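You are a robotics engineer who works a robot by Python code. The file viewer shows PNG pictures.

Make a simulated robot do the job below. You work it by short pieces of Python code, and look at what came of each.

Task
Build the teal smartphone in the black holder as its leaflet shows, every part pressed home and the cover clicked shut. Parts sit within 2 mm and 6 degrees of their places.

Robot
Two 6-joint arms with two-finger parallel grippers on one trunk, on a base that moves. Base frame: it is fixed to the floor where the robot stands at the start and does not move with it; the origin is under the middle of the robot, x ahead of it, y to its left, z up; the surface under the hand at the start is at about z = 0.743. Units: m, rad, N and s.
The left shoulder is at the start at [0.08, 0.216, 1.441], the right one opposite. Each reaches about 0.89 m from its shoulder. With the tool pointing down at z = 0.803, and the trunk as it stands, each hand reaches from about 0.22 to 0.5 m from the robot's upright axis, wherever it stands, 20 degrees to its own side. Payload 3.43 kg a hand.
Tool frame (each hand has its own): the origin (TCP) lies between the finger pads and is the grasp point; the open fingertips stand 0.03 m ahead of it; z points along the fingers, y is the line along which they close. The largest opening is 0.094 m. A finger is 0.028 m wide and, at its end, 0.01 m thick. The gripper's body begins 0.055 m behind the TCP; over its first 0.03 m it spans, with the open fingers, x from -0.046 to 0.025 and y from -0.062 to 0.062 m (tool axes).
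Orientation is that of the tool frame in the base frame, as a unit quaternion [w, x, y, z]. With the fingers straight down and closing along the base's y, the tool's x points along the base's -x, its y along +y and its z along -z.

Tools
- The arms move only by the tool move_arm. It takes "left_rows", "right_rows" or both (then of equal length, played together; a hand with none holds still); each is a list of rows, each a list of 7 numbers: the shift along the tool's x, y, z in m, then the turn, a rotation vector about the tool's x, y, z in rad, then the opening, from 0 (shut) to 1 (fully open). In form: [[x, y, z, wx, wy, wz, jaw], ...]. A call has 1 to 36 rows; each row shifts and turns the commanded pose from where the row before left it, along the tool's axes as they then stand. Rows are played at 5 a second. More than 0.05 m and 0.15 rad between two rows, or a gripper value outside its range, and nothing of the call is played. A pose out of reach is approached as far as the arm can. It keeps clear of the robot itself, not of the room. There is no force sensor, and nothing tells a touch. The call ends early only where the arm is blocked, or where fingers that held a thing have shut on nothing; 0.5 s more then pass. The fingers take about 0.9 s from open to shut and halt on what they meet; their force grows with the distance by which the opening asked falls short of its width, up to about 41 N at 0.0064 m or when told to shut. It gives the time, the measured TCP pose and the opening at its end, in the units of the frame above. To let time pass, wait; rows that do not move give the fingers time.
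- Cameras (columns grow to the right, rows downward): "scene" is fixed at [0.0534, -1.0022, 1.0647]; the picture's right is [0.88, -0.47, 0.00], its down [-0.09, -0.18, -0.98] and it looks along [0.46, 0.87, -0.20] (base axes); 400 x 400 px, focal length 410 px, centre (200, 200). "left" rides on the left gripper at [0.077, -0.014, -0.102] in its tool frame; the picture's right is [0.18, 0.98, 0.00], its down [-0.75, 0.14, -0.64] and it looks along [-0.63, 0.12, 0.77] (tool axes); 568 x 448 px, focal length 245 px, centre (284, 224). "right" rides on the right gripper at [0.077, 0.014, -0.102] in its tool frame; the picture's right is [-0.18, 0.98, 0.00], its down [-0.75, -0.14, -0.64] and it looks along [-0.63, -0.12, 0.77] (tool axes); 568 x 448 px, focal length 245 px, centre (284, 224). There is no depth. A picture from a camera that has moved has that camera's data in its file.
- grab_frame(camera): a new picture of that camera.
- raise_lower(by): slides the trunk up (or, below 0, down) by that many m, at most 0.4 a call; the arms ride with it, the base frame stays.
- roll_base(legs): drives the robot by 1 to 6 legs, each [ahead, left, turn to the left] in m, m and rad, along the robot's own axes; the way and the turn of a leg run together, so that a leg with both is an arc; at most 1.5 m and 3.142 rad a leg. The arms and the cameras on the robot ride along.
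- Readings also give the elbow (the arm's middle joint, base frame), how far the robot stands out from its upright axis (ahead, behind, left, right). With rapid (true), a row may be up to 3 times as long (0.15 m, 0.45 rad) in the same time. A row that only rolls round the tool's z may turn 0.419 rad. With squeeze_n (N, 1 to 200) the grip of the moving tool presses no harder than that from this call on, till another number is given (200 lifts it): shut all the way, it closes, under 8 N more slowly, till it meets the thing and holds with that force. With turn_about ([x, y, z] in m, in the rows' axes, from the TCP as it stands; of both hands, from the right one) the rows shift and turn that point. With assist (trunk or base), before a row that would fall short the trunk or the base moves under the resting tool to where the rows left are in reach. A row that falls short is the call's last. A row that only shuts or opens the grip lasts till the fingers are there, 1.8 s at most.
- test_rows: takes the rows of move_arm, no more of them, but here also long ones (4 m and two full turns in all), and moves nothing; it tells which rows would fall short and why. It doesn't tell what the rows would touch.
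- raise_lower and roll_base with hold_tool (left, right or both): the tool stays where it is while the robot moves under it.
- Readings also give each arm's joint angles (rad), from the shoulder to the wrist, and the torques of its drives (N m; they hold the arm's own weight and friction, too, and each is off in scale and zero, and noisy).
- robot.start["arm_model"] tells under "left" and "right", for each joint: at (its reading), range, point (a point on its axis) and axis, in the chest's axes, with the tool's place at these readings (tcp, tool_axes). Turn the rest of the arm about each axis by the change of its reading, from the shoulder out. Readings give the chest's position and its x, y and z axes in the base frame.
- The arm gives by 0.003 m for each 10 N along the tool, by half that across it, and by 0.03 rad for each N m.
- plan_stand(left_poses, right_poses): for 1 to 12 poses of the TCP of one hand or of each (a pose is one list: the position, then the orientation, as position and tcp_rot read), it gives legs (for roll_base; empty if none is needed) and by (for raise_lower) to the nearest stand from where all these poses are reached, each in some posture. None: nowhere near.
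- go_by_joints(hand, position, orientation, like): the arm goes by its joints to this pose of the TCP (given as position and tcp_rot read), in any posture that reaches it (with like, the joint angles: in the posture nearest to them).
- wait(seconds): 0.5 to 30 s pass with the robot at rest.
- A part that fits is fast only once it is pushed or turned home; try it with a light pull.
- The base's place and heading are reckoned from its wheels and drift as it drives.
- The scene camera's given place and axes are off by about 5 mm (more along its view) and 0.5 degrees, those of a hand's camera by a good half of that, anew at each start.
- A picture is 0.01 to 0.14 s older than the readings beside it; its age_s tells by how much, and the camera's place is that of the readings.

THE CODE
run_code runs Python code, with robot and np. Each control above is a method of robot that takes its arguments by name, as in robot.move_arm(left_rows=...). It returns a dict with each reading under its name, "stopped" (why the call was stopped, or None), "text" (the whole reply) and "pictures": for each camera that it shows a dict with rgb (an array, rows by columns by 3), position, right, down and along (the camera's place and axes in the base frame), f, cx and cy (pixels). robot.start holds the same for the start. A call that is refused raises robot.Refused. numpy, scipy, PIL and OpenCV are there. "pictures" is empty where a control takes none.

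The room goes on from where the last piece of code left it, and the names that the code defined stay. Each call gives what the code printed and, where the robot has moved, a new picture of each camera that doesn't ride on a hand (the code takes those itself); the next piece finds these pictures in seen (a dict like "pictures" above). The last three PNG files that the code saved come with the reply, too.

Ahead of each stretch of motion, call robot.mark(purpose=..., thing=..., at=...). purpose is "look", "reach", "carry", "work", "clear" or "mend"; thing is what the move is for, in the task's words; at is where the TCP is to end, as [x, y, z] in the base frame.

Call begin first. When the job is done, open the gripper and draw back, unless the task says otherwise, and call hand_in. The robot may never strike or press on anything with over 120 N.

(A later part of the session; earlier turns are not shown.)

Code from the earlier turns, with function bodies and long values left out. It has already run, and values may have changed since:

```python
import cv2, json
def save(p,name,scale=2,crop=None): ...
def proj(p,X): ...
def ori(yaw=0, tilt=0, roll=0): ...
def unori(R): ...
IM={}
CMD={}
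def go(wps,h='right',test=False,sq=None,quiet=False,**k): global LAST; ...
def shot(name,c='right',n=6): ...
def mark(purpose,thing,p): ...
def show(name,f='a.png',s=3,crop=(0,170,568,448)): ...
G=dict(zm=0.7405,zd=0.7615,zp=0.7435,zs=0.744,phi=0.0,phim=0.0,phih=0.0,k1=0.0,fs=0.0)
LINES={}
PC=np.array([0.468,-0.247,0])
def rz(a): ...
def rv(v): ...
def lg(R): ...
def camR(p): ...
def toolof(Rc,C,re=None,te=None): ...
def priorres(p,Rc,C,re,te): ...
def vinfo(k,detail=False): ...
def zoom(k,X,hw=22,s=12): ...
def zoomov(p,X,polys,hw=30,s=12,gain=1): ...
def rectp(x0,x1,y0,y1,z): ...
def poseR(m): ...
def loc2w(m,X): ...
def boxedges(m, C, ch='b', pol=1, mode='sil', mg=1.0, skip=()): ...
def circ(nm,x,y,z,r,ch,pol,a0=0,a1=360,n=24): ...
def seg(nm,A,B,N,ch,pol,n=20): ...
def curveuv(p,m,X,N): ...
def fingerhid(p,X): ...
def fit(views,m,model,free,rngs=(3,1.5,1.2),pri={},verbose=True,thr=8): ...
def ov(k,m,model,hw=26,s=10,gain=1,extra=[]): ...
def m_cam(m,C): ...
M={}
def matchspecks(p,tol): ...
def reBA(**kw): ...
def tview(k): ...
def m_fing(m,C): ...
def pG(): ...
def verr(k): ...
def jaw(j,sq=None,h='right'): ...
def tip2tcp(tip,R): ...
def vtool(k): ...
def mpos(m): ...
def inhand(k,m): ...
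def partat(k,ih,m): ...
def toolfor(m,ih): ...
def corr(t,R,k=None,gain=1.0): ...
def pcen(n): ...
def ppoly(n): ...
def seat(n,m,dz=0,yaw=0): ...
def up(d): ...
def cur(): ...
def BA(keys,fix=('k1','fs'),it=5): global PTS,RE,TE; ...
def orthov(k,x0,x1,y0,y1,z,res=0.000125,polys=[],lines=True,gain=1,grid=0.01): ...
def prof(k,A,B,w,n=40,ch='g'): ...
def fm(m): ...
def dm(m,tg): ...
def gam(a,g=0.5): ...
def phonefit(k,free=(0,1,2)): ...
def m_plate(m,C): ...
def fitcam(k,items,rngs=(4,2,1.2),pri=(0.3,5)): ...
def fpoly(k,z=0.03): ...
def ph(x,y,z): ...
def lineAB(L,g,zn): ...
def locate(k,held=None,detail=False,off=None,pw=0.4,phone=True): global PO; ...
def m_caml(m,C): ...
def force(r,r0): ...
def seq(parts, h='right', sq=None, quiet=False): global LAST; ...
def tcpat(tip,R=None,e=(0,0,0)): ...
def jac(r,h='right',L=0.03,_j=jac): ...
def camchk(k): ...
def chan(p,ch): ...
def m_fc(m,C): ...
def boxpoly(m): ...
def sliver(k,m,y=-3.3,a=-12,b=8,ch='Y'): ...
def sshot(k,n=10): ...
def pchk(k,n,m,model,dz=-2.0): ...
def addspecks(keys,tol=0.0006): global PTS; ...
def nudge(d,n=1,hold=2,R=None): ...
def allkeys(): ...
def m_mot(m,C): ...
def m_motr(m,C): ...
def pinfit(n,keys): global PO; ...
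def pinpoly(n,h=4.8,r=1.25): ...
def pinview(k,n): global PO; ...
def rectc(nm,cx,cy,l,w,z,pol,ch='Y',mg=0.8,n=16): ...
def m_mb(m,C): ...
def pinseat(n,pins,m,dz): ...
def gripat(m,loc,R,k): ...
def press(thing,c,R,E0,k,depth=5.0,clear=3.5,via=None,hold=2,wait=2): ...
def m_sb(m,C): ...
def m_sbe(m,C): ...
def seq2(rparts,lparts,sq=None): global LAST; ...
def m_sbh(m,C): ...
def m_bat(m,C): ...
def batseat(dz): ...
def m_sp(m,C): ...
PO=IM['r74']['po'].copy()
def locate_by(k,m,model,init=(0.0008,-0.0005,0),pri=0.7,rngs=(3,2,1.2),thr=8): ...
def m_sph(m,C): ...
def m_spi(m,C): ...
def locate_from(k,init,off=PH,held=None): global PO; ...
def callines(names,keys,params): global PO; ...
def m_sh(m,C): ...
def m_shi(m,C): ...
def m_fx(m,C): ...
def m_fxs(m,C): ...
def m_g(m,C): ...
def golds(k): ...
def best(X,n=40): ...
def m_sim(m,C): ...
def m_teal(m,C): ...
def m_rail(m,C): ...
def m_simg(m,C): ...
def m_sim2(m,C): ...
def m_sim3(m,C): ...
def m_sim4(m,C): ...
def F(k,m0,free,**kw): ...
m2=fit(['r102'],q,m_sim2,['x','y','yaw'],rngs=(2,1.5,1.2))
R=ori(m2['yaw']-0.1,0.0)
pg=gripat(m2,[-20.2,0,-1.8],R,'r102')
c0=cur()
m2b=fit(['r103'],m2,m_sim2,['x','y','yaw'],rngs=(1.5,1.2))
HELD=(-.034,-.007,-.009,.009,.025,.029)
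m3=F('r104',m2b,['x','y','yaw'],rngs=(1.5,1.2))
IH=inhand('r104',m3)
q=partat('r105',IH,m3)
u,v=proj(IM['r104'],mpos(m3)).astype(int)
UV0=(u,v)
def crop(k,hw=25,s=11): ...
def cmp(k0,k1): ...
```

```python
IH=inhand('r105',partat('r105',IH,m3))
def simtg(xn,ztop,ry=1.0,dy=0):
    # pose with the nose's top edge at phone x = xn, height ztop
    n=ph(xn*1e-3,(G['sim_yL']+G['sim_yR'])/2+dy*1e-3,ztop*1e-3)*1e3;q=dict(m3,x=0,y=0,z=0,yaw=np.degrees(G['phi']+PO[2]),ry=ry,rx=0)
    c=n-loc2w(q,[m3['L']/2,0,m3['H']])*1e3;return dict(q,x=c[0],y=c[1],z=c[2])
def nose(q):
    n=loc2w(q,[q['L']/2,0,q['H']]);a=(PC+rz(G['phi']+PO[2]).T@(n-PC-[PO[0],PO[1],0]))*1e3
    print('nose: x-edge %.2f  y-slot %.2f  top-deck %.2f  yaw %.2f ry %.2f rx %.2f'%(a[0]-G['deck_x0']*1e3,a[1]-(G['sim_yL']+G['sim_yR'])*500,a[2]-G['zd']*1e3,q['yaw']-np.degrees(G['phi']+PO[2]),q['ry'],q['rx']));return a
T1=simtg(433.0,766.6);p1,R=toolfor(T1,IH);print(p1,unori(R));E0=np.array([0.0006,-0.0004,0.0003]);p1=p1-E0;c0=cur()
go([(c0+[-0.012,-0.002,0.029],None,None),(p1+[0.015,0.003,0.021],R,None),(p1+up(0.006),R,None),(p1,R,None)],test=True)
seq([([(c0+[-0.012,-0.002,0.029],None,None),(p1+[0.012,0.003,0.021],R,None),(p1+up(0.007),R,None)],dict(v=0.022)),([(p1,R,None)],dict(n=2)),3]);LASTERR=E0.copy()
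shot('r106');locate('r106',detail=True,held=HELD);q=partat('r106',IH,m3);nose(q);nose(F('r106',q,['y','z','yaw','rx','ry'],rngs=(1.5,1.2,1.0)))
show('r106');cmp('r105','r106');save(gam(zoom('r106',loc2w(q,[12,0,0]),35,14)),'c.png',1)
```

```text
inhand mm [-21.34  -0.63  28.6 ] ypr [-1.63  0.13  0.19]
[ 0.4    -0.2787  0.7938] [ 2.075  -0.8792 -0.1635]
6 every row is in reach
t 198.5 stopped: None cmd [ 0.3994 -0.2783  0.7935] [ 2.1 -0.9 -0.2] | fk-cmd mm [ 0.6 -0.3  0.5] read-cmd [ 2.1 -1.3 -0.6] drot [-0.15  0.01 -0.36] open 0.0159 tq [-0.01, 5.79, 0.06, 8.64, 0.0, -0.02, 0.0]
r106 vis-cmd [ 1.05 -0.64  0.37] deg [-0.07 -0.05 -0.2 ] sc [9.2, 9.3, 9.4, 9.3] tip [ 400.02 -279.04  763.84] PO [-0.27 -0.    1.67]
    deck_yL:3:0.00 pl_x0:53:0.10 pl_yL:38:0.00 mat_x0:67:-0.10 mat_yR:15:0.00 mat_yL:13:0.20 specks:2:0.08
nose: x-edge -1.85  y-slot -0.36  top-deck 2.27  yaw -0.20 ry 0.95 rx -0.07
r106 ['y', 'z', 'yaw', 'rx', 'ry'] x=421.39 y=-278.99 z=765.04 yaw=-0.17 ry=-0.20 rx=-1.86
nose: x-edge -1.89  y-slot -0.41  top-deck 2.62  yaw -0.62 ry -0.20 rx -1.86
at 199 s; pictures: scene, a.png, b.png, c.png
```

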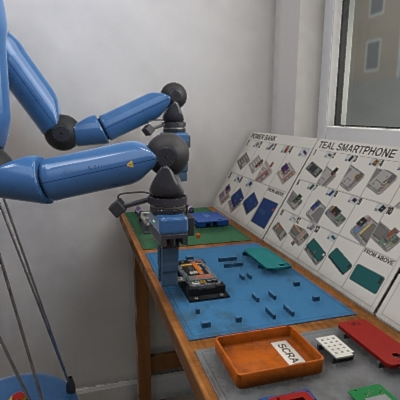

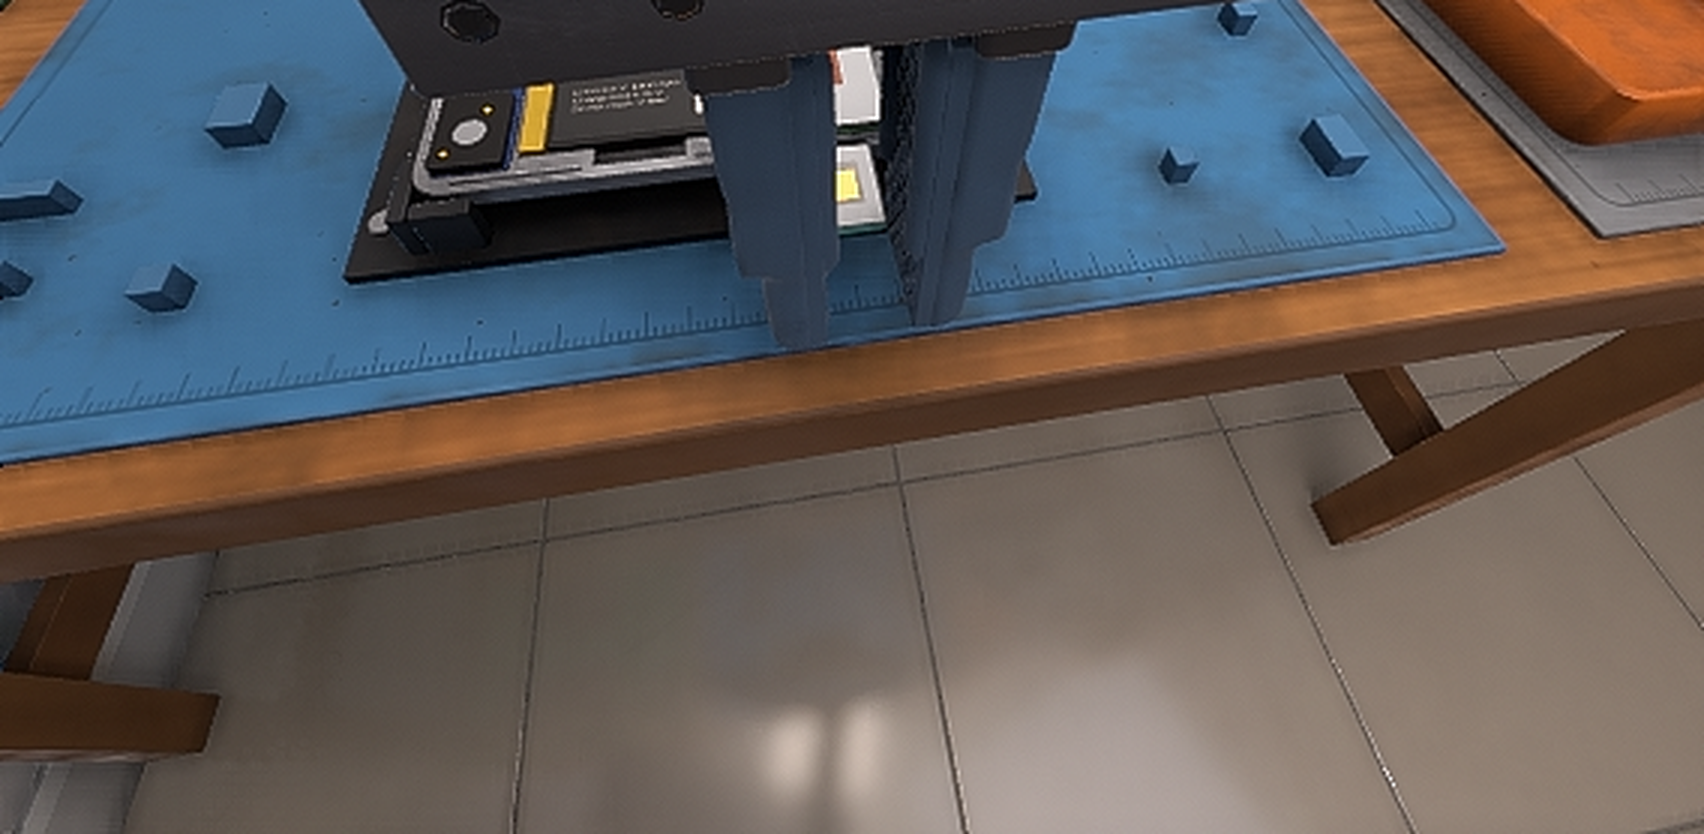

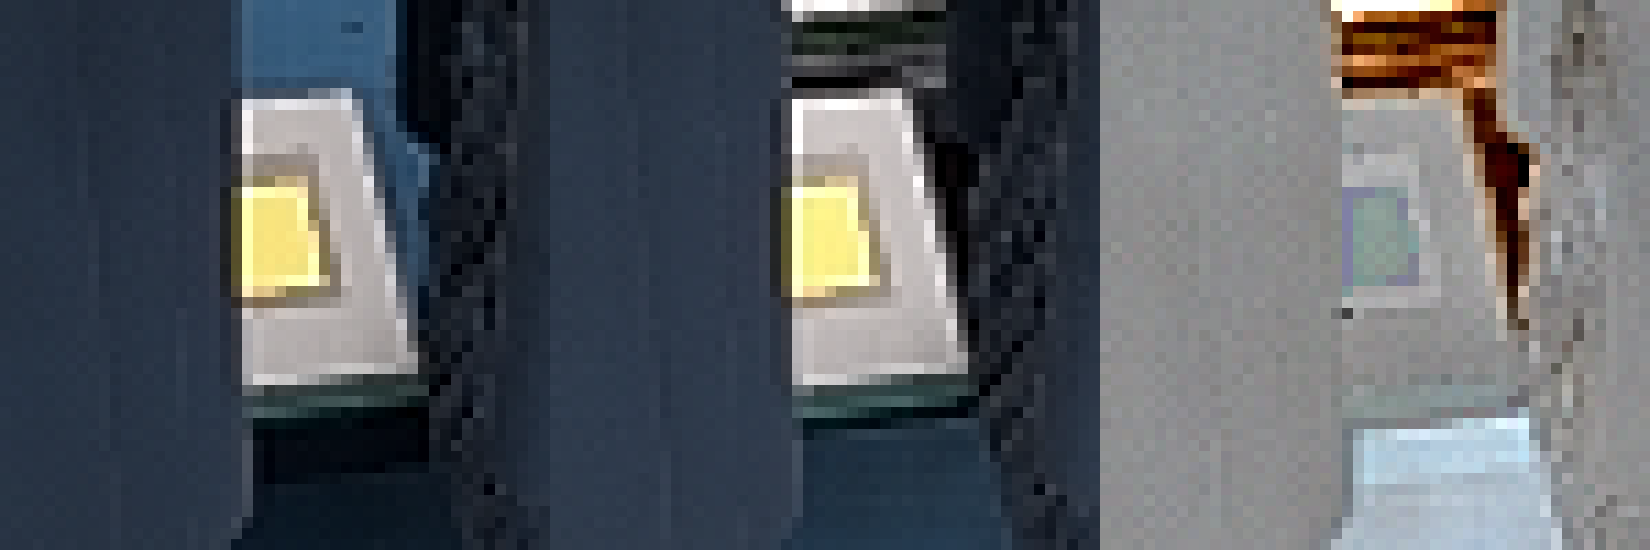

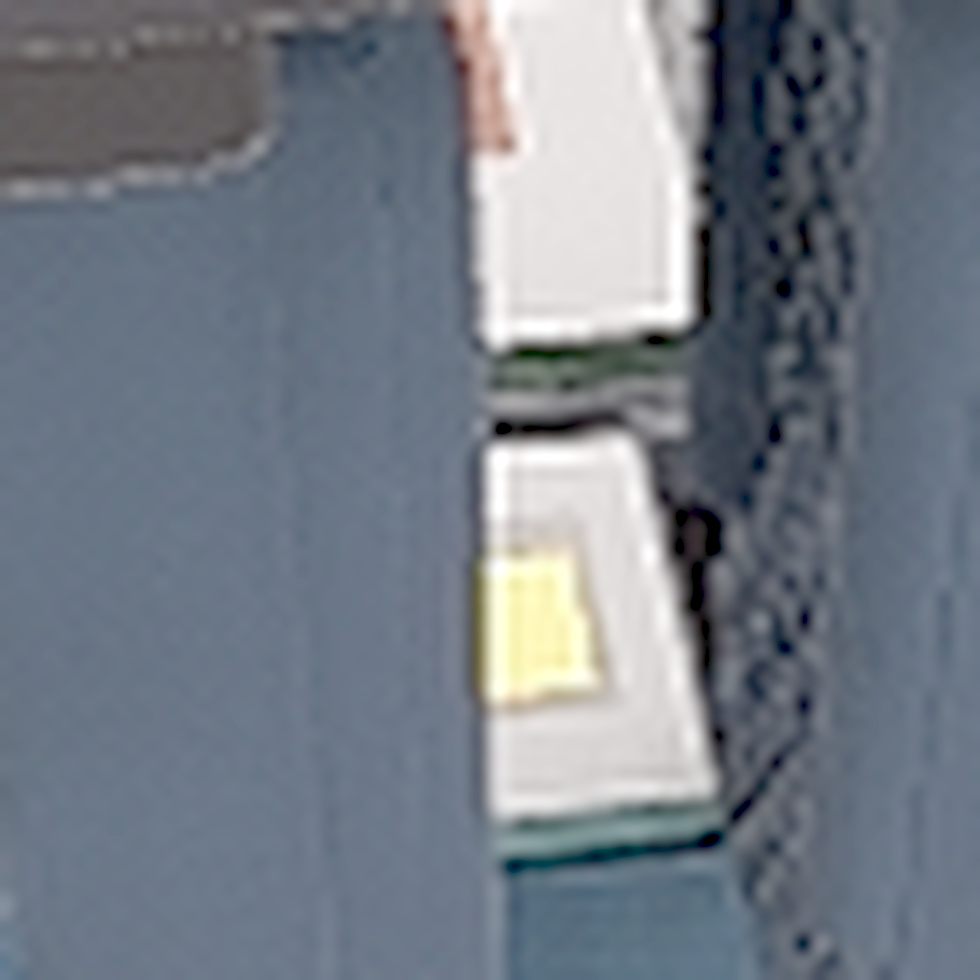

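```python
def slotpoly():
    x0=G['deck_x0'];zd=G['zd']
    return [(np.array([ph(x0,y,z) for y,z in((G['sim_yL'],zd),(G['sim_yR'],zd),(G['sim_yR'],zd-.002),(G['sim_yL'],zd-.002))]),(255,0,0)),(np.array([ph(x0,G['sim_yR'],zd),ph(x0+.004,G['sim_yR'],zd)]),(255,255,0))]
sh=dict(M['sh_placed'],z=767.1,rx=0,ry=0)
save(np.hstack([gam(zoomov(IM['r106'],loc2w(q,[12,0,0]),slotpoly()+boxpoly(sh)[:1],22,18)),gam(zoomov(IM['r106'],np.array([0.445,-0.2,0.766]),pinpoly('C')+pinpoly('D')+boxpoly(M['sp_placed'])[:1]+[(ppoly('deck'),(0,255,255))],33,12))]),'a.png',1)
print(len(IM['r106']['sp']),[k for k in IM['r106']])
save(orthov('r106',0.37,0.47,-0.46,-0.10,0.7436,res=0.00022,lines=False),'b.png',1)
print([(k,v['ax'],v['z'],v['kind'],round(G[v['c']]*1e3,1)) for k,v in LINES.items()])
```

```text
2 ['position', 'right', 'down', 'along', 'f', 'cx', 'cy', 'age_s', 'rgb', 'cam', 'read', 'cmd', 'pw', 'held', 'off', 'sp', 'rs', 'ch_b', 'ch_rb', 'lobs', 'pidx', 'puv', 'ch_g', 'po', 'ch_Y']
[('bat_x0', 0, 'zd', 'edge', np.float64(443.8)), ('bat_x1', 0, 'zd', 'edge', np.float64(486.1)), ('bat_yL', 1, 'zd', 'edge', np.float64(-204.2)), ('bat_yR', 1, 'zd', 'edge', np.float64(-261.5)), ('cam_x0', 0, 'zd', 'edge', np.float64(467.7)), ('cam_x1', 0, 'zd', 'edge', np.float64(489.1)), ('cam_yL', 1, 'zd', 'edge', np.float64(-293.5)), ('cam_yR', 1, 'zd', 'edge', np.float64(-305.9)), ('fc_x0', 0, 'zd', 'edge', np.float64(456.2)), ('fc_x1', 0, 'zd', 'edge', np.float64(465.6)), ('fc_yL', 1, 'zd', 'edge', np.float64(-295.0)), ('fc_yR', 1, 'zd', 'edge', np.float64(-304.4)), ('ear_x0', 0, 'zd', 'edge', np.float64(440.2)), ('ear_x1', 0, 'zd', 'edge', np.float64(454.2)), ('ear_yL', 1, 'zd', 'edge', np.float64(-295.0)), ('ear_yR', 1, 'zd', 'edge', np.float64(-304.4)), ('mot_x0', 0, 'zd', 'edge', np.float64(478.1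)), ('mot_x1', 0, 'zd', 'edge', np.float64(489.5)), ('mot_yL', 1, 'zd', 'edge', np.float64(-187.8)), ('mot_yR', 1, 'zd', 'edge', np.float64(-199.1)), ('sim_x1', 0, 'zd', 'edge', np.float64(460.2)), ('sim_yL', 1, 'zd', 'edge', np.float64(-270.0)), ('sim_yR', 1, 'zd', 'edge', np.float64(-286.5)), ('deck_x0', 0, 'zd', 'edge', 435.3), ('deck_x1', 0, 'zd', 'edge', np.float64(494.5)), ('deck_yL', 1, 'zd', 'edge', np.float64(-180.3)), ('deck_yR', 1, 'zd', 'edge', np.float64(-310.3)), ('pl_x1', 0, 'zp', 'edge', np.float64(502.7)), ('pl_x0', 0, 'zp', 'edge', np.float64(427.2)), ('pl_yL', 1, 'zp', 'edge', np.float64(-160.2)), ('pl_yR', 1, 'zp', 'edge', np.float64(-330.4)), ('pl_x1#2', 0, 'zp', 'edge', np.float64(502.7)), ('pl_x1#3', 0, 'zp', 'edge', np.float64(502.7)), ('mat_x1', 0, 'zm', 'ridge', np.float64(676.3)), ('mat_x0', 0, 'zm', 'ridge', np.float64(402.7)), ('mat_yR', 1, 'zm', 'ridge', np.float64(-436.8)), ('mat_yL', 1, 'zm', 'ridge', np.float64(-53.9)), ('bat_x0#2', 0, 'zd', 'edge', np.float64(443.8)), ('bat_x1#2', 0, 'zd', 'edge', np.float64(486.1)), ('deck_x0#2', 0, 'zd', 'edge', 435.3), ('nt_yL', 1, 'zd', 'edge', -221.4), ('nt_yR', 1, 'zd', 'edge', -243.2), ('nt_yL#2', 1, 'zd', 'edge', -221.4), ('nt_yR#2', 1, 'zd', 'edge', -243.2)]
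at 199 s; pictures: a.png, b.png
```

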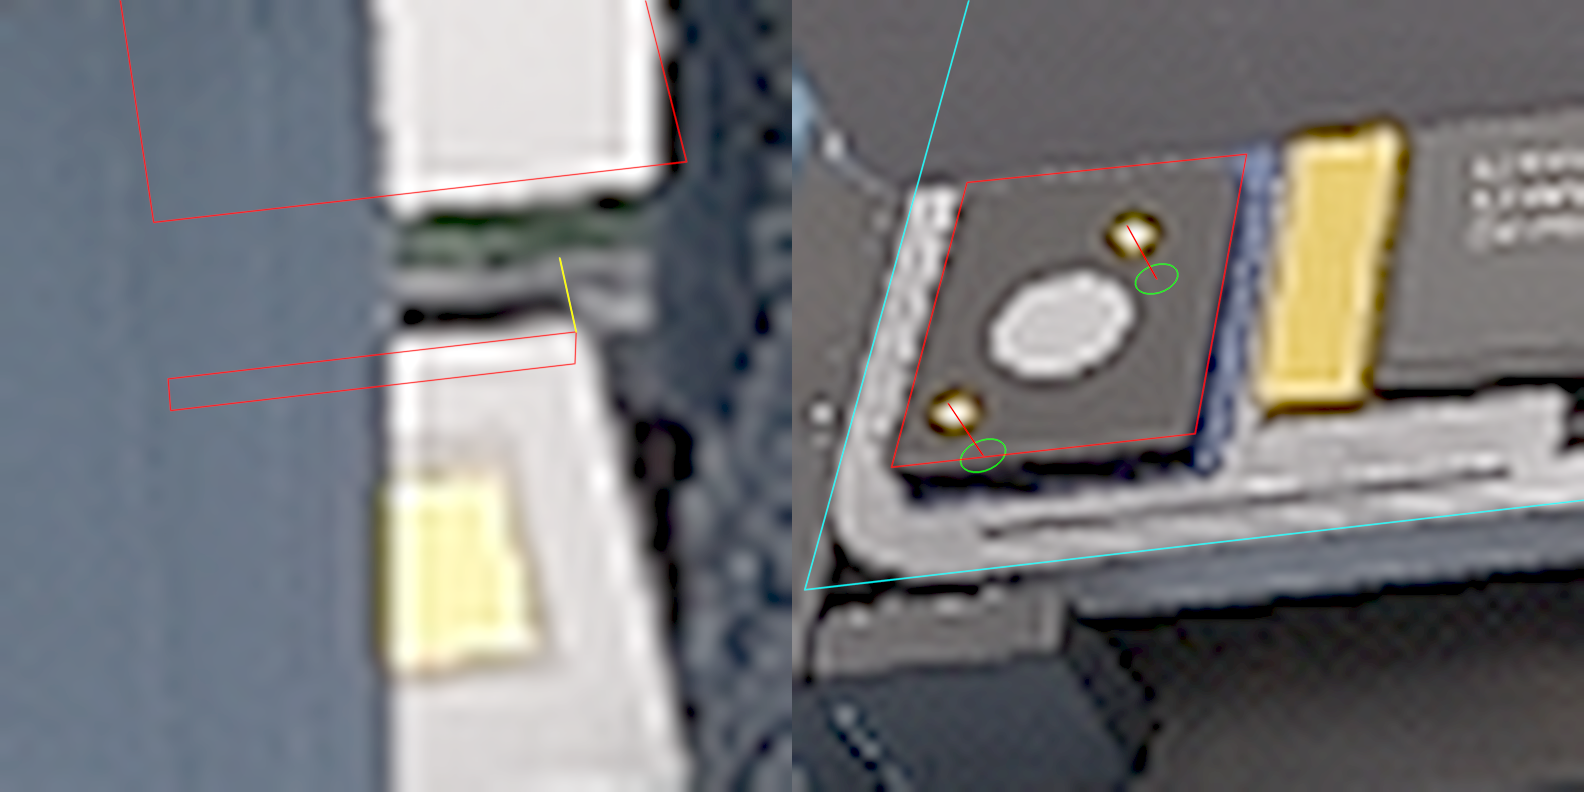

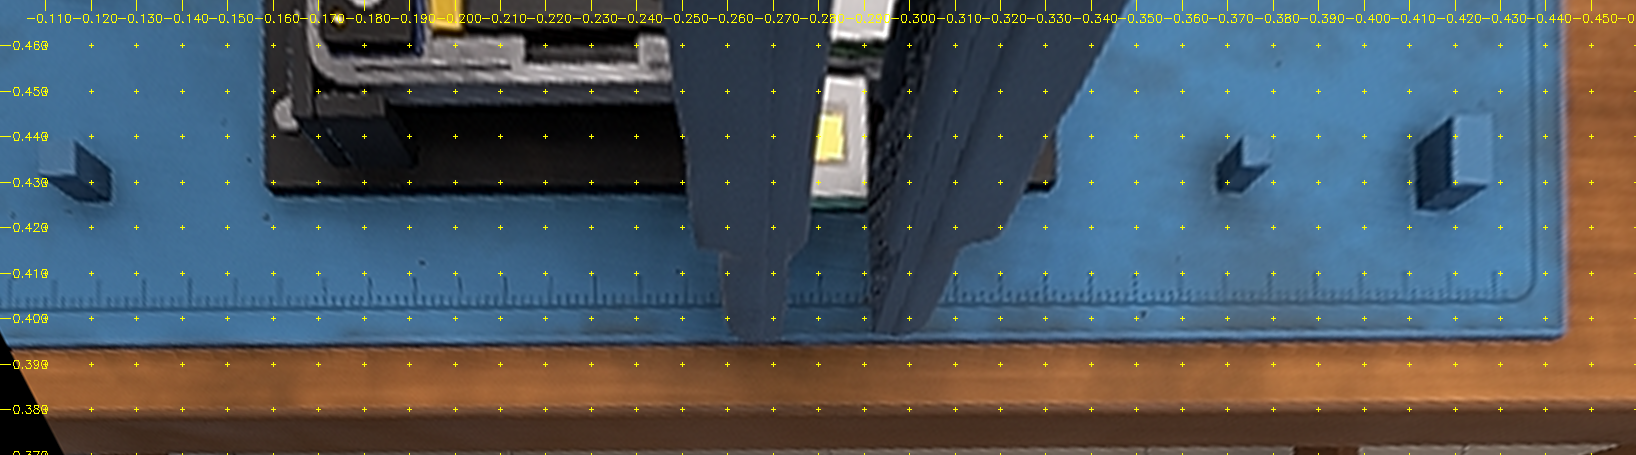

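```python
def look(k,prev):
    shot(k);locate(k,detail=True,held=HELD);q=partat(k,IH,m3);nose(q);q2=F(k,q,['y','z','yaw','rx','ry'],rngs=(1.5,1.2,1.0));nose(q2)
    cmp(prev,k);save(np.hstack([gam(zoomov(IM[k],loc2w(q,[9,0,0]),slotpoly()+boxpoly(sh)[:1],22,18)),gam(zoom(k,loc2w(q,[9,0,0]),22,18))]),'a.png',1);return q
R=ori(2.3,-0.9,-0.15)
nudge([2.5,0.35,-0.4],n=2,hold=2,R=R);q=look('r107','r106')
```

```text
t 199.4 stopped: None cmd [ 0.4019 -0.2779  0.7931] [ 2.3 -0.9 -0.2] | fk-cmd mm [ 0.8 -0.7  0.8] read-cmd [ 1.7 -1.2 -0.7] drot [-0.14 -0.13 -0.12] open 0.0159 tq [0.15, 5.71, 0.15, 8.5, -0.02, -0.01, 0.01]
r107 vis-cmd [ 1.02 -0.62  0.63] deg [-0.09 -0.07  0.08] sc [9.9, 10.0, 9.7, 10.0, 9.6] tip [ 402.5  -278.68  763.7 ] PO [-0.27 -0.02  1.7 ]
    deck_yL:4:0.00 pl_x0:53:0.20 pl_yL:39:0.10 mat_x0:72:-0.10 mat_yR:22:0.00 mat_yL:14:-0.10 specks:3:0.16
nose: x-edge 0.63  y-slot 0.28  top-deck 2.13  yaw 0.30 ry 0.95 rx -0.08
r107 ['y', 'z', 'yaw', 'rx', 'ry'] x=423.87 y=-278.42 z=764.84 yaw=0.53 ry=0.16 rx=-0.96
nose: x-edge 0.60  y-slot 0.26  top-deck 2.35  yaw 0.08 ry 0.16 rx -0.96
at 199 s; pictures: scene, b.png, a.png
```

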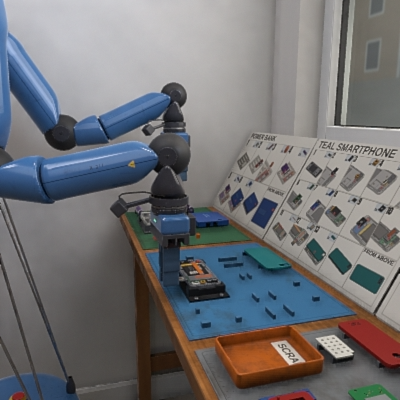

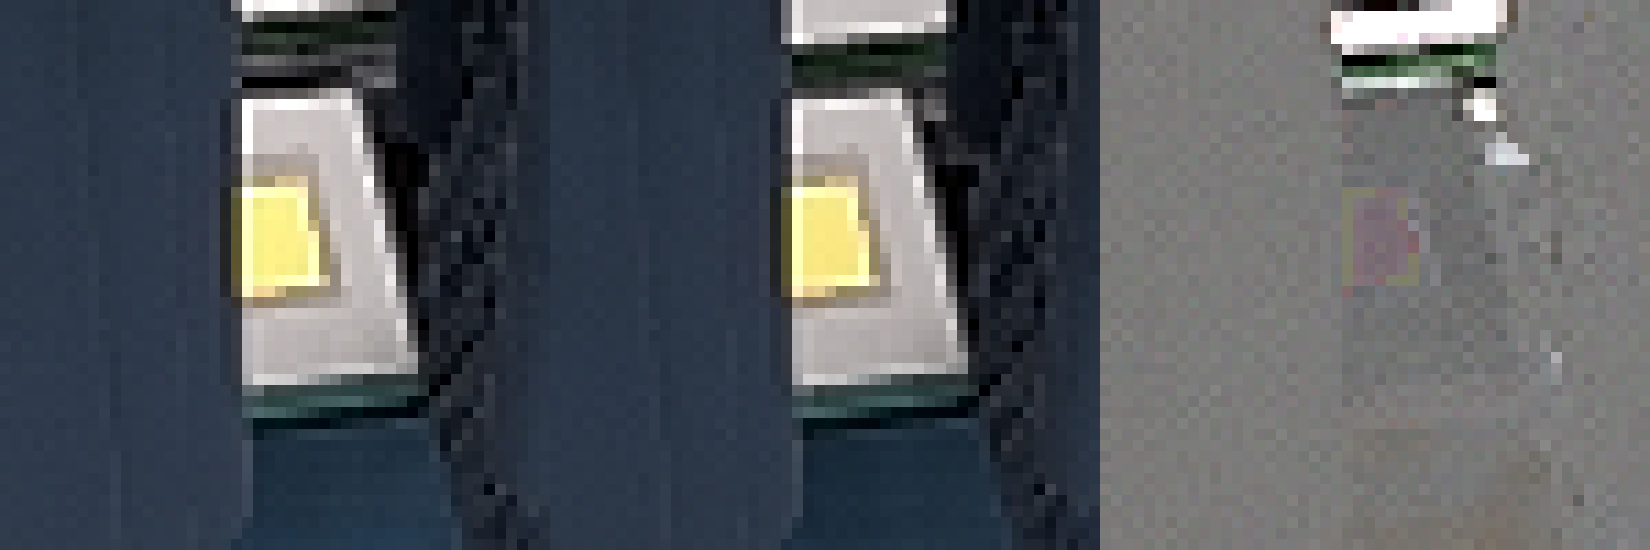

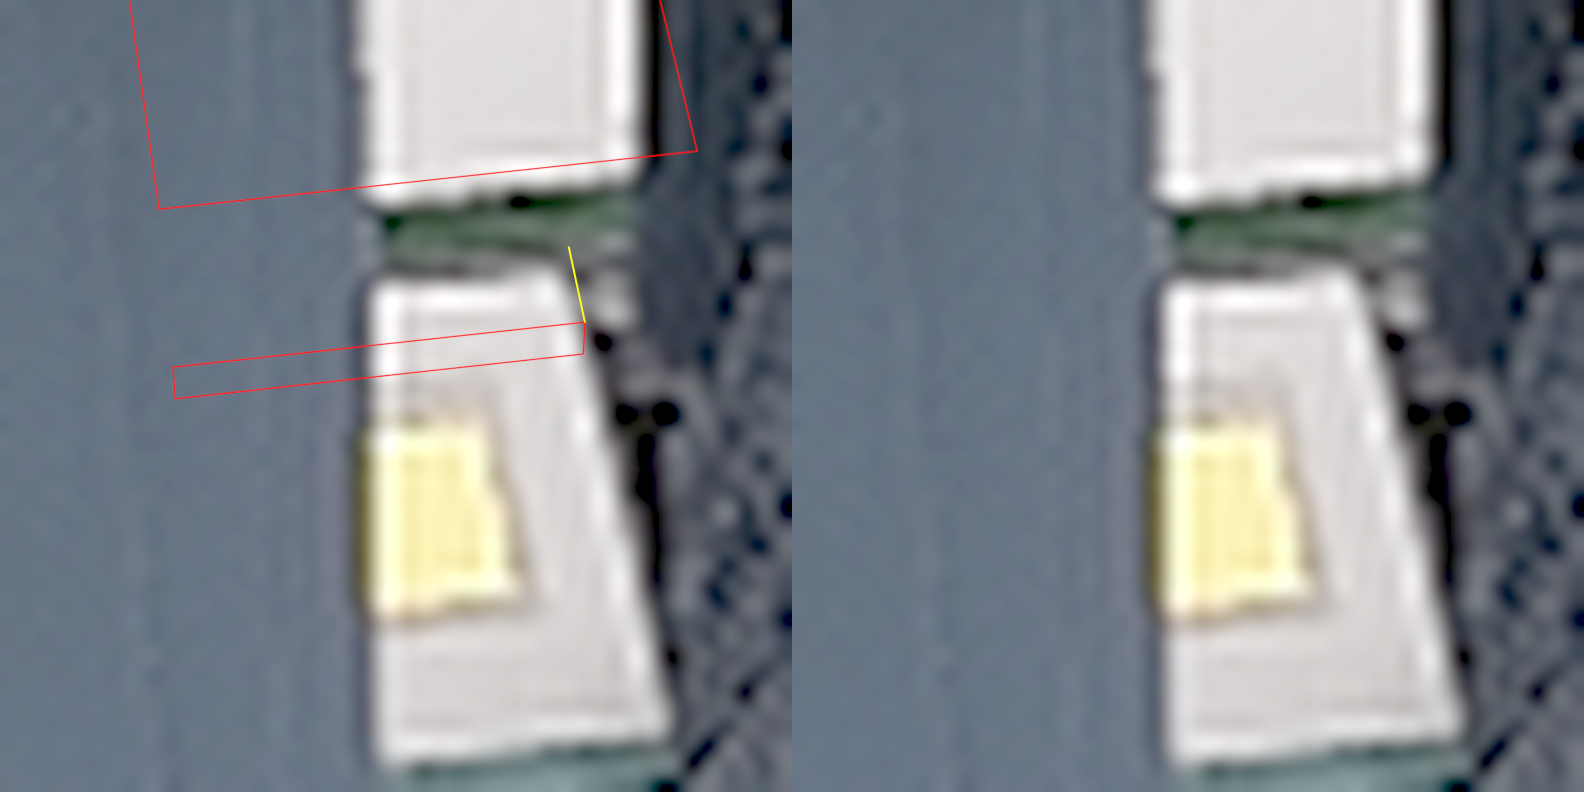

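```python
nudge([0.4,-0.2,-2.55],n=2,hold=3);q=look('r108','r107')
```

```text
t 200.5 stopped: None cmd [ 0.4023 -0.2781  0.7905] [ 2.3 -0.9 -0.2] | fk-cmd mm [ 1.  -0.5  1.1] read-cmd [ 0.7 -1.2  0.4] drot [-0.14 -0.13 -0.12] open 0.0159 tq [0.09, 6.09, 0.18, 8.43, -0.01, -0.07, 0.0]
r108 vis-cmd [ 0.8  -0.44  0.47] deg [-0.07 -0.09  0.07] sc [9.7, 9.7, 9.7, 9.6, 9.7] tip [ 402.69 -278.69  760.98] PO [-0.27 -0.02  1.7 ]
    pl_x0:53:0.10 pl_yL:35:0.10 mat_x0:69:-0.10 mat_yR:19:0.00 mat_yL:12:0.10 specks:3:0.07
nose: x-edge 0.81  y-slot 0.27  top-deck -0.57  yaw 0.29 ry 0.93 rx -0.06
r108 ['y', 'z', 'yaw', 'rx', 'ry'] x=424.05 y=-278.47 z=762.16 yaw=0.27 ry=-0.22 rx=-2.45
nose: x-edge 0.77  y-slot 0.22  top-deck -0.25  yaw -0.18 ry -0.22 rx -2.45
at 201 s; pictures: scene, b.png, a.png
```

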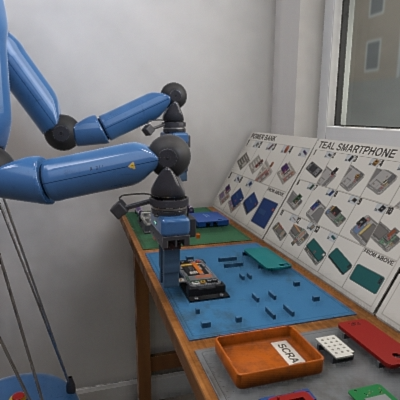

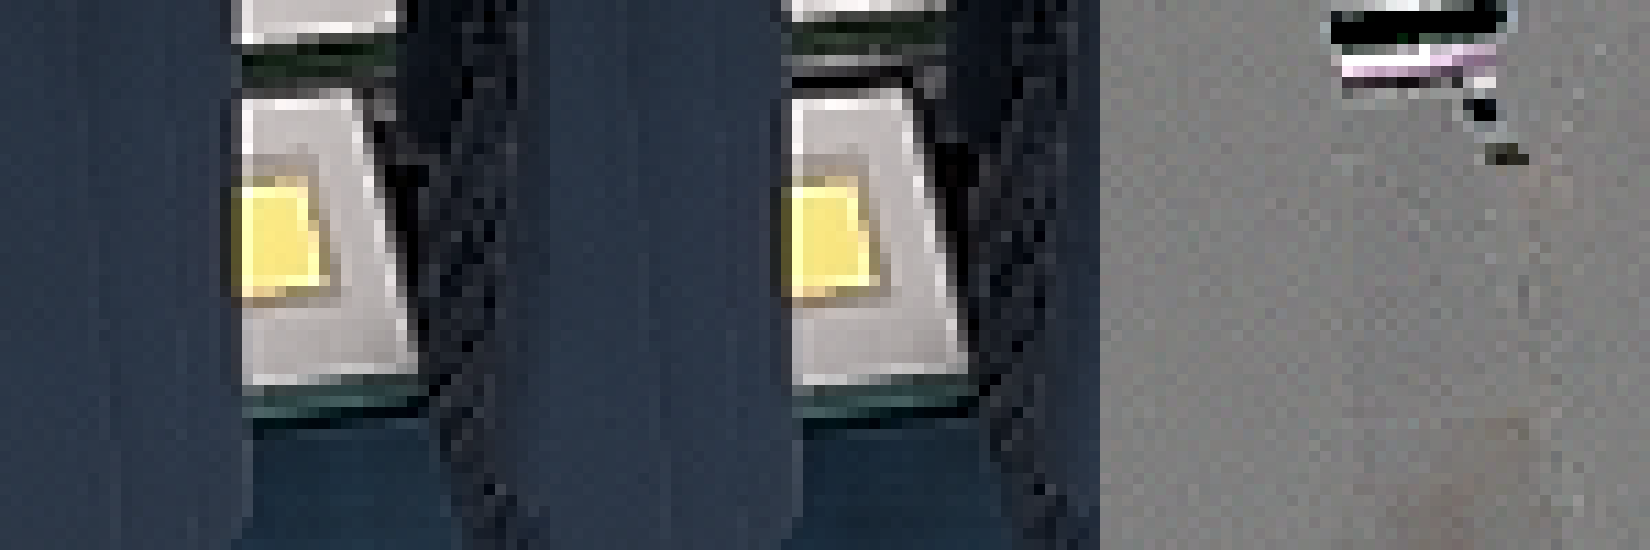

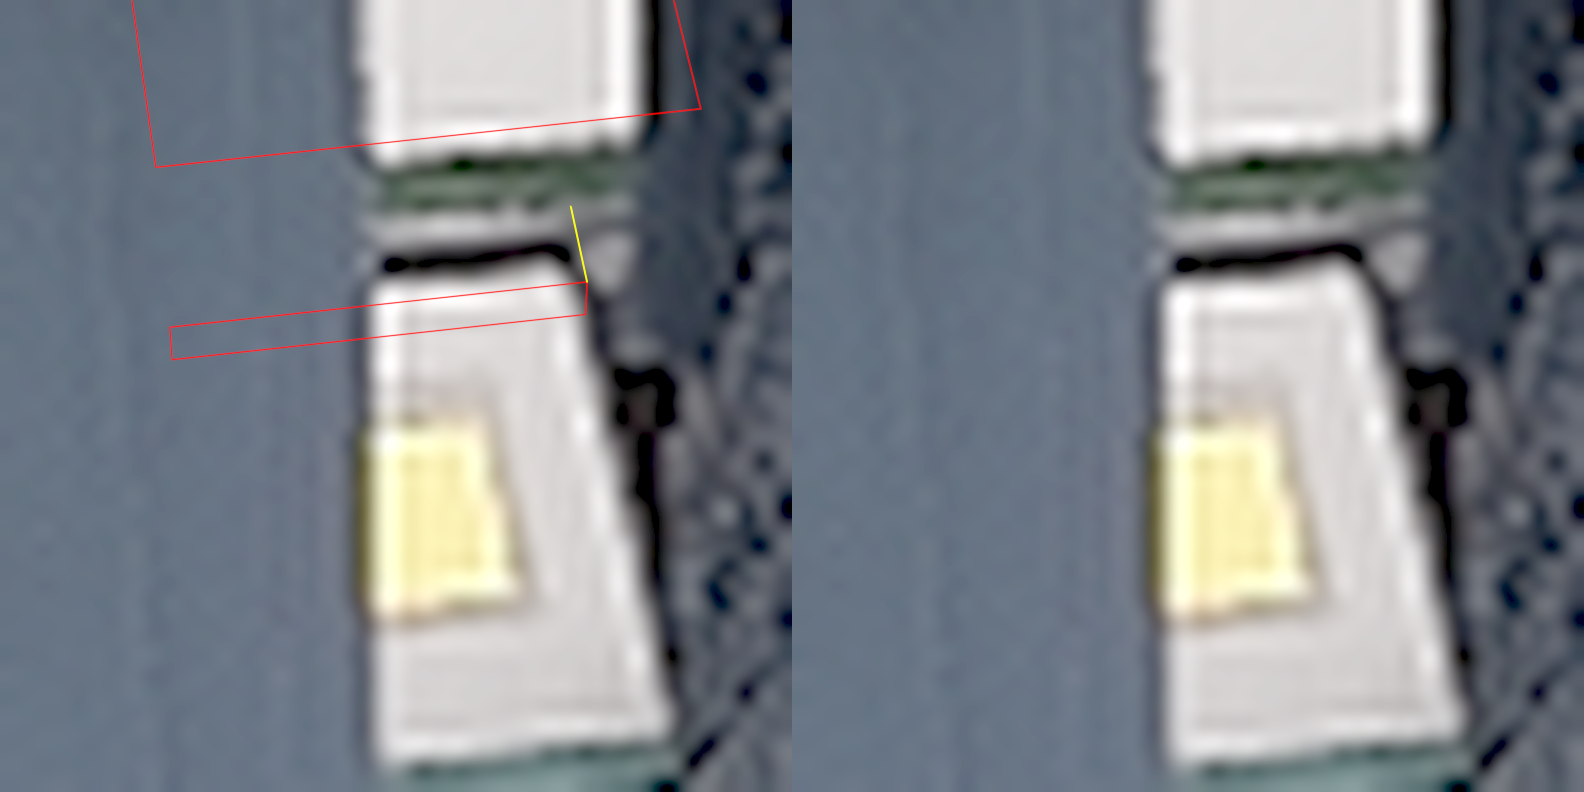

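```python
nudge([0.9,-0.15,-0.4],n=1,hold=3);q=look('r109','r108')
```

```text
t 201.4 stopped: None cmd [ 0.4032 -0.2783  0.7901] [ 2.3 -0.9 -0.2] | fk-cmd mm [ 0.2 -0.3  0.8] read-cmd [-0.  -1.   0.5] drot [-0.14 -0.13 -0.12] open 0.0159 tq [0.02, 6.39, 0.11, 8.25, -0.01, -0.05, 0.02]
r109 vis-cmd [ 0.06 -0.3   0.57] deg [-0.08 -0.11  0.08] sc [8.9, 8.9, 8.8, 8.8, 8.8] tip [ 402.85 -278.7   760.69] PO [-0.27 -0.02  1.7 ]
    pl_x0:53:0.10 pl_yL:35:0.10 mat_x0:69:-0.10 mat_yR:19:0.00 mat_yL:11:0.20 specks:3:0.07
nose: x-edge 0.98  y-slot 0.26  top-deck -0.86  yaw 0.29 ry 0.92 rx -0.06
r109 ['y', 'z', 'yaw', 'rx', 'ry'] x=424.22 y=-278.48 z=761.88 yaw=0.43 ry=-0.32 rx=-2.14
nose: x-edge 0.94  y-slot 0.22  top-deck -0.52  yaw -0.02 ry -0.32 rx -2.14
at 201 s; pictures: scene, b.png, a.png
```

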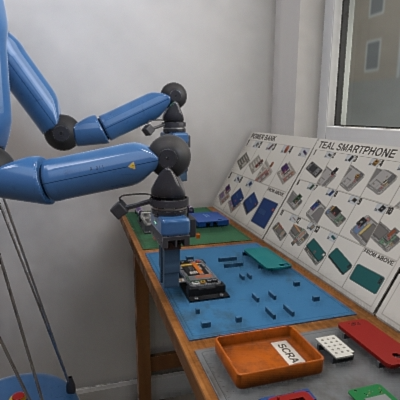

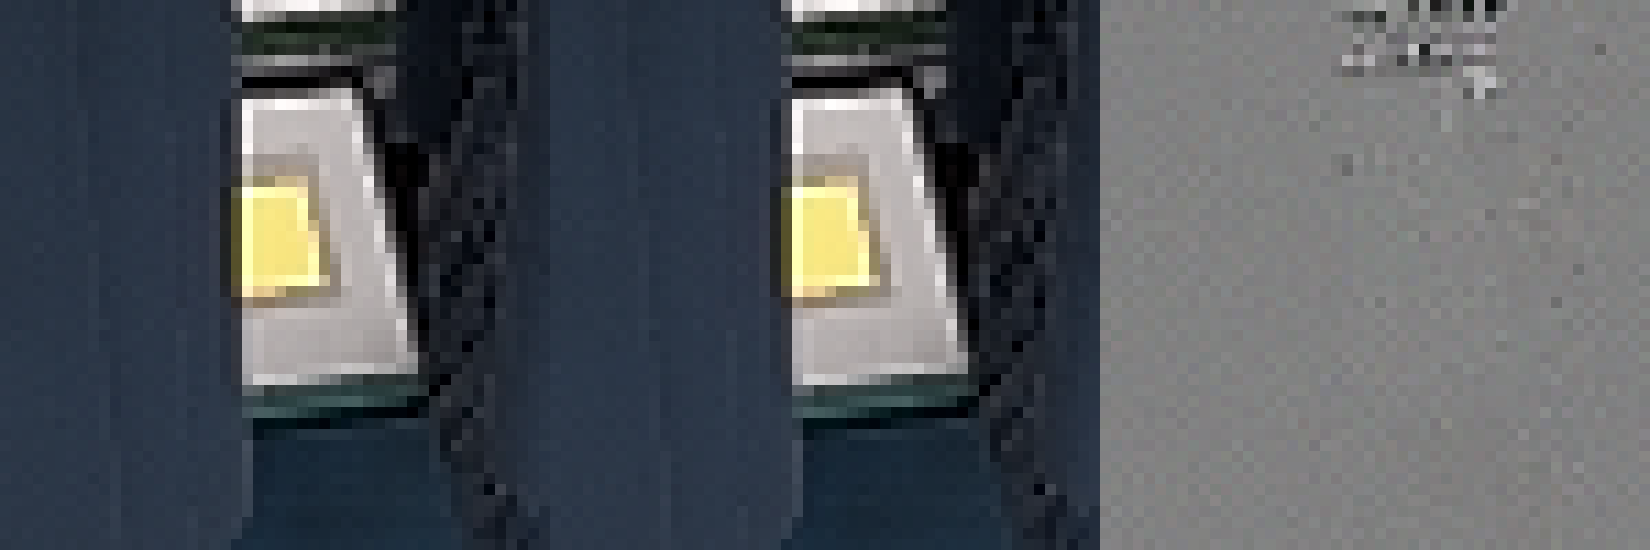

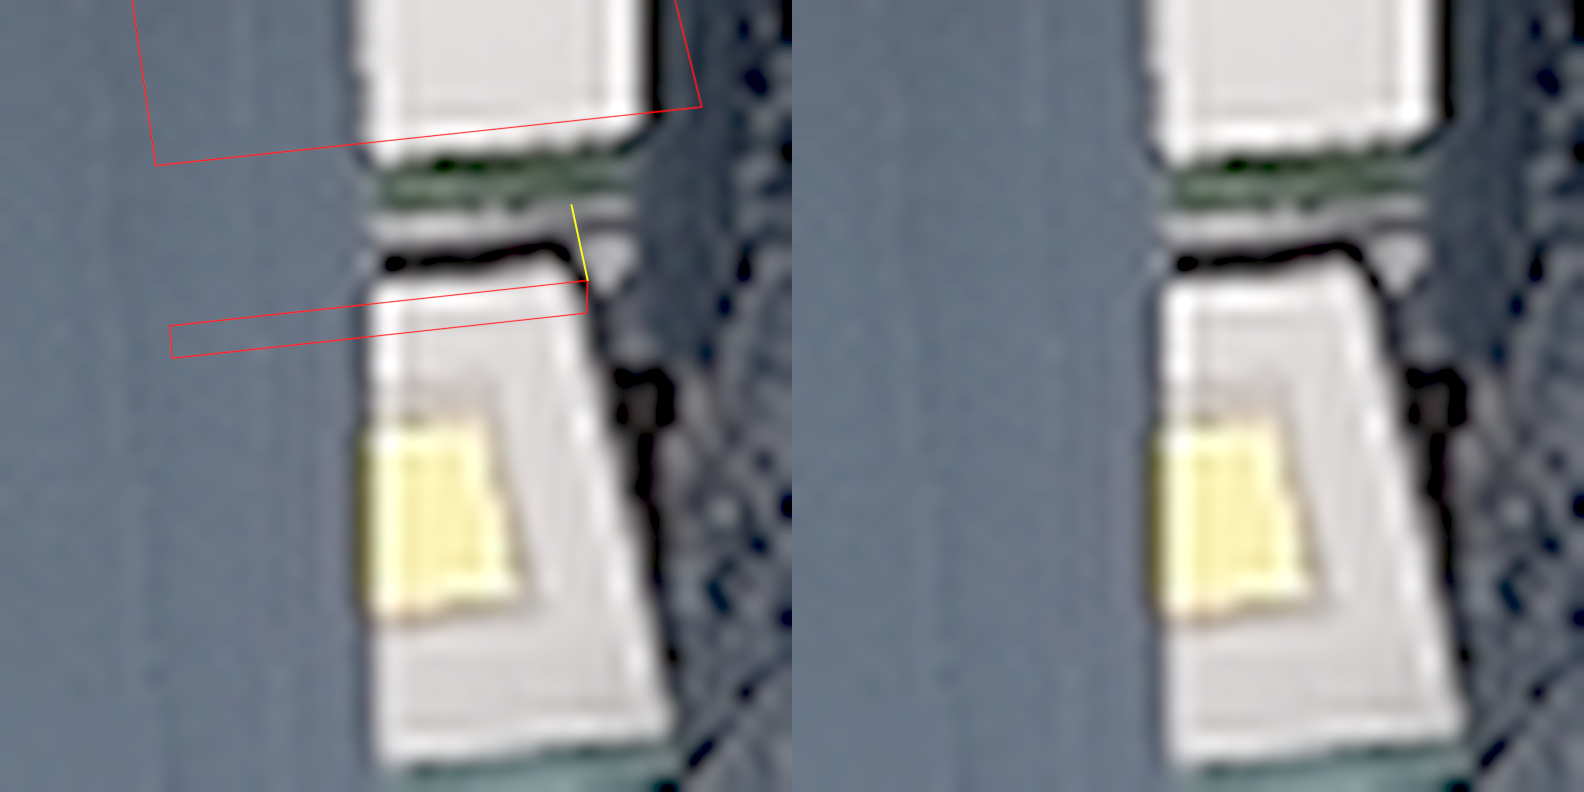

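```python
nudge([0.6,-0.05,-0.6],n=1,hold=3);q=look('r110','r109')
```

```text
t 202.3 stopped: None cmd [ 0.4038 -0.2783  0.7895] [ 2.3 -0.9 -0.2] | fk-cmd mm [ 0.4 -0.7  1.1] read-cmd [ 1.  -1.1 -0.5] drot [-0.14 -0.13 -0.  ] open 0.0159 tq [-0.03, 6.86, 0.15, 8.48, 0.05, 0.22, 0.02]
r110 vis-cmd [ 0.29 -0.62  0.96] deg [-0.06 -0.1   0.09] sc [9.4, 9.4, 9.5, 9.5, 9.5] tip [ 403.68 -279.06  760.48] PO [-0.27  0.01  1.65]
    deck_yL:3:-0.00 pl_x0:54:0.20 pl_yL:36:0.10 mat_x0:64:-0.10 mat_yR:20:0.00 mat_yL:12:0.10 specks:3:0.15
nose: x-edge 1.81  y-slot -0.13  top-deck -1.07  yaw 0.31 ry 0.92 rx -0.05
r110 ['y', 'z', 'yaw', 'rx', 'ry'] x=425.05 y=-278.77 z=761.68 yaw=0.57 ry=-0.59 rx=-1.35
nose: x-edge 1.76  y-slot -0.10  top-deck -0.66  yaw 0.13 ry -0.59 rx -1.35
at 202 s; pictures: scene, b.png, a.png
```

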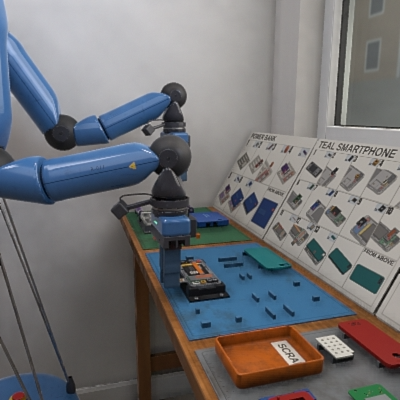

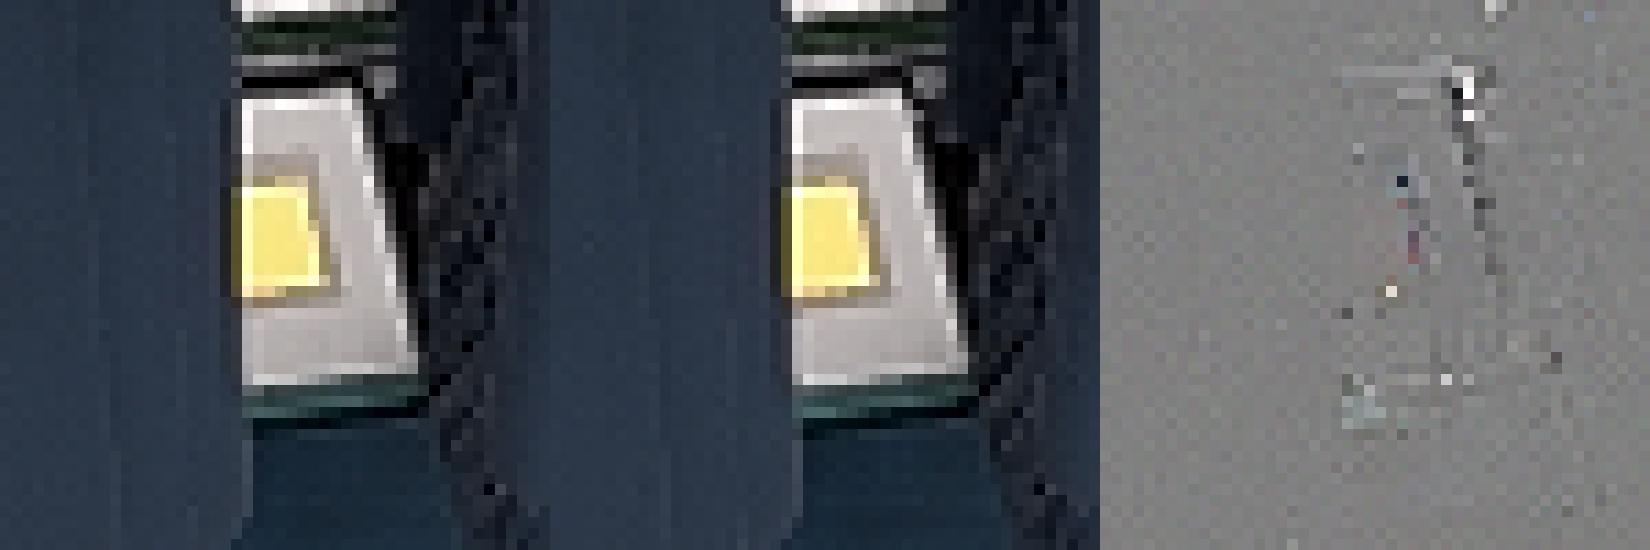

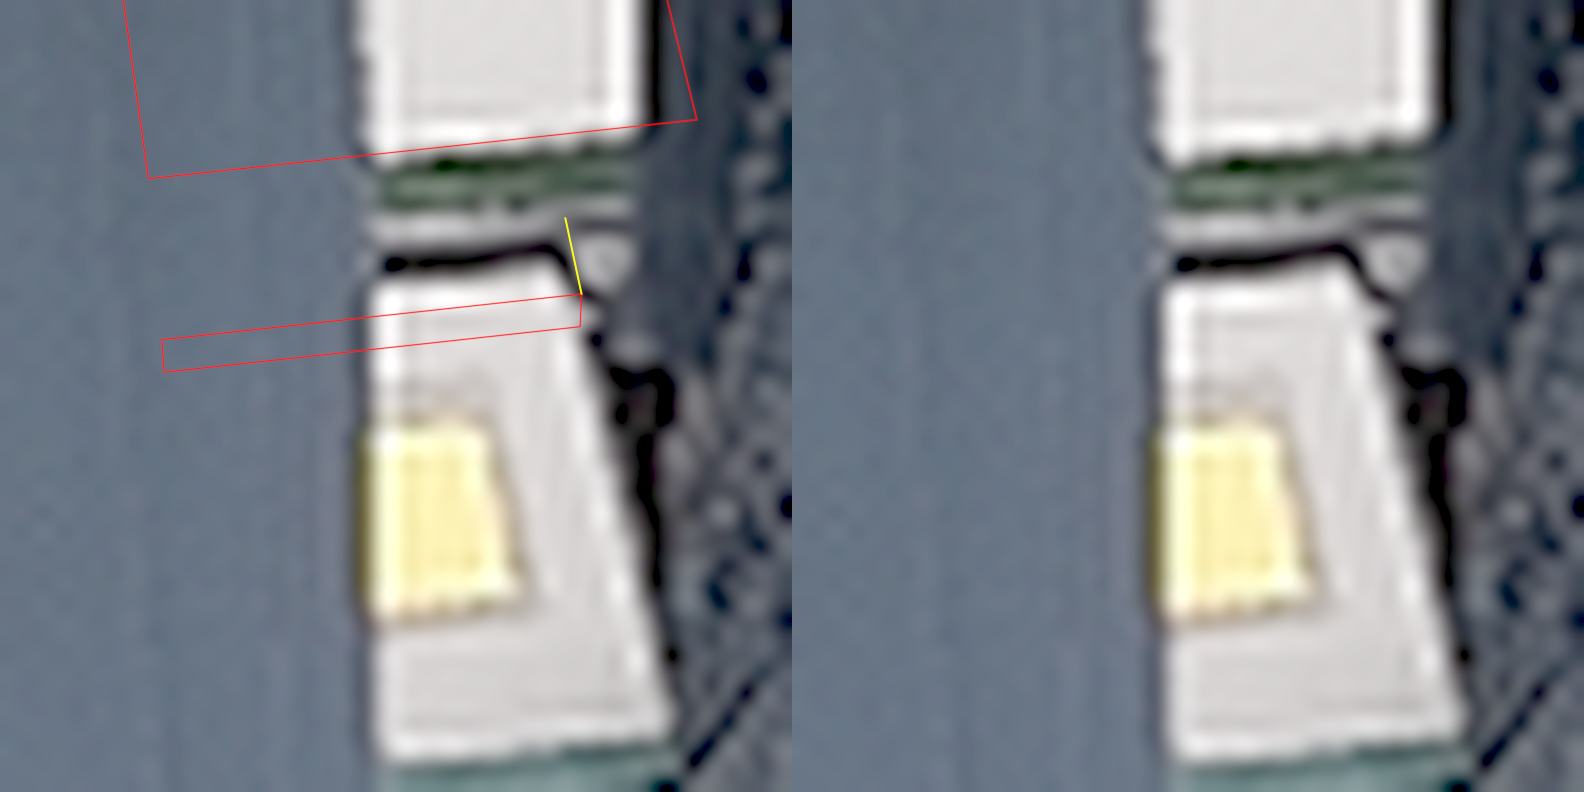

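```python
save(np.vstack([orthov(k,0.425,0.465,-0.30,-0.17,0.766,res=0.0001,lines=False) for k in('r107','r109','r110')]),'a.png',1)
def m_she(m,C): return seg('e',[-25.01,-9,0],[-25.01,0,0],[-1,0,0],'Y',-1,14)
def m_spe(m,C): return circ('d',m['dx'],m['dy'],m['H'],m['dr'],'Y',-1)
print(M['sp_placed'])
for k in('r106','r107','r108','r109','r110'):
    a1=fit([k],sh,m_she,['x'],rngs=(1.5,1.2),verbose=False);a2=fit([k],dict(M['sp_placed'],dx=0,dy=0,dr=3.7),m_spe,['dx','dy','dr'],rngs=(2.5,1.5,1.2),verbose=False);print(k,round(a1['x'],2),[round(a2[n],2) for n in('dx','dy','dr')])
print(CMD['left']['p'],unori(CMD['left']['R']));RL=ori(-45);pL=np.array([0.495,-0.112,0.795])
go([(pL+[0,0.04,0.04],RL,None),(pL,RL,None)],h='left',test=True)
```

```text
{'x': 451.04664264672317, 'y': -194.1562967103415, 'z': np.float64(765.6291697817798), 'yaw': np.float64(0.3918358571053269), 'rx': 0, 'ry': 0, 'L': 22.698084449133933, 'W': 16.663465353448743, 'H': 2.6523976810000973, 'dx': -1.4654997978817137, 'dy': -0.0020412392429861163, 'dr': 3.774171103769032, 'h1x': 5.5144692721999355, 'h1y': -2.9934555474273763, 'hr': 1.4830302662652728}
r106 465.51 [0.0, 0.0, 3.7]
r107 465.51 [0.0, 0.0, 3.7]
r108 465.51 [0.0, 0.0, 3.7]
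r109 465.53 [0.0, 0.0, 3.7]
r110 466.16 [0.0, 0.0, 3.7]
[0.5209 0.1893 0.9104] [11.7 -0.   0. ]
11 every row is in reach
at 202 s; pictures: scene, a.png
```

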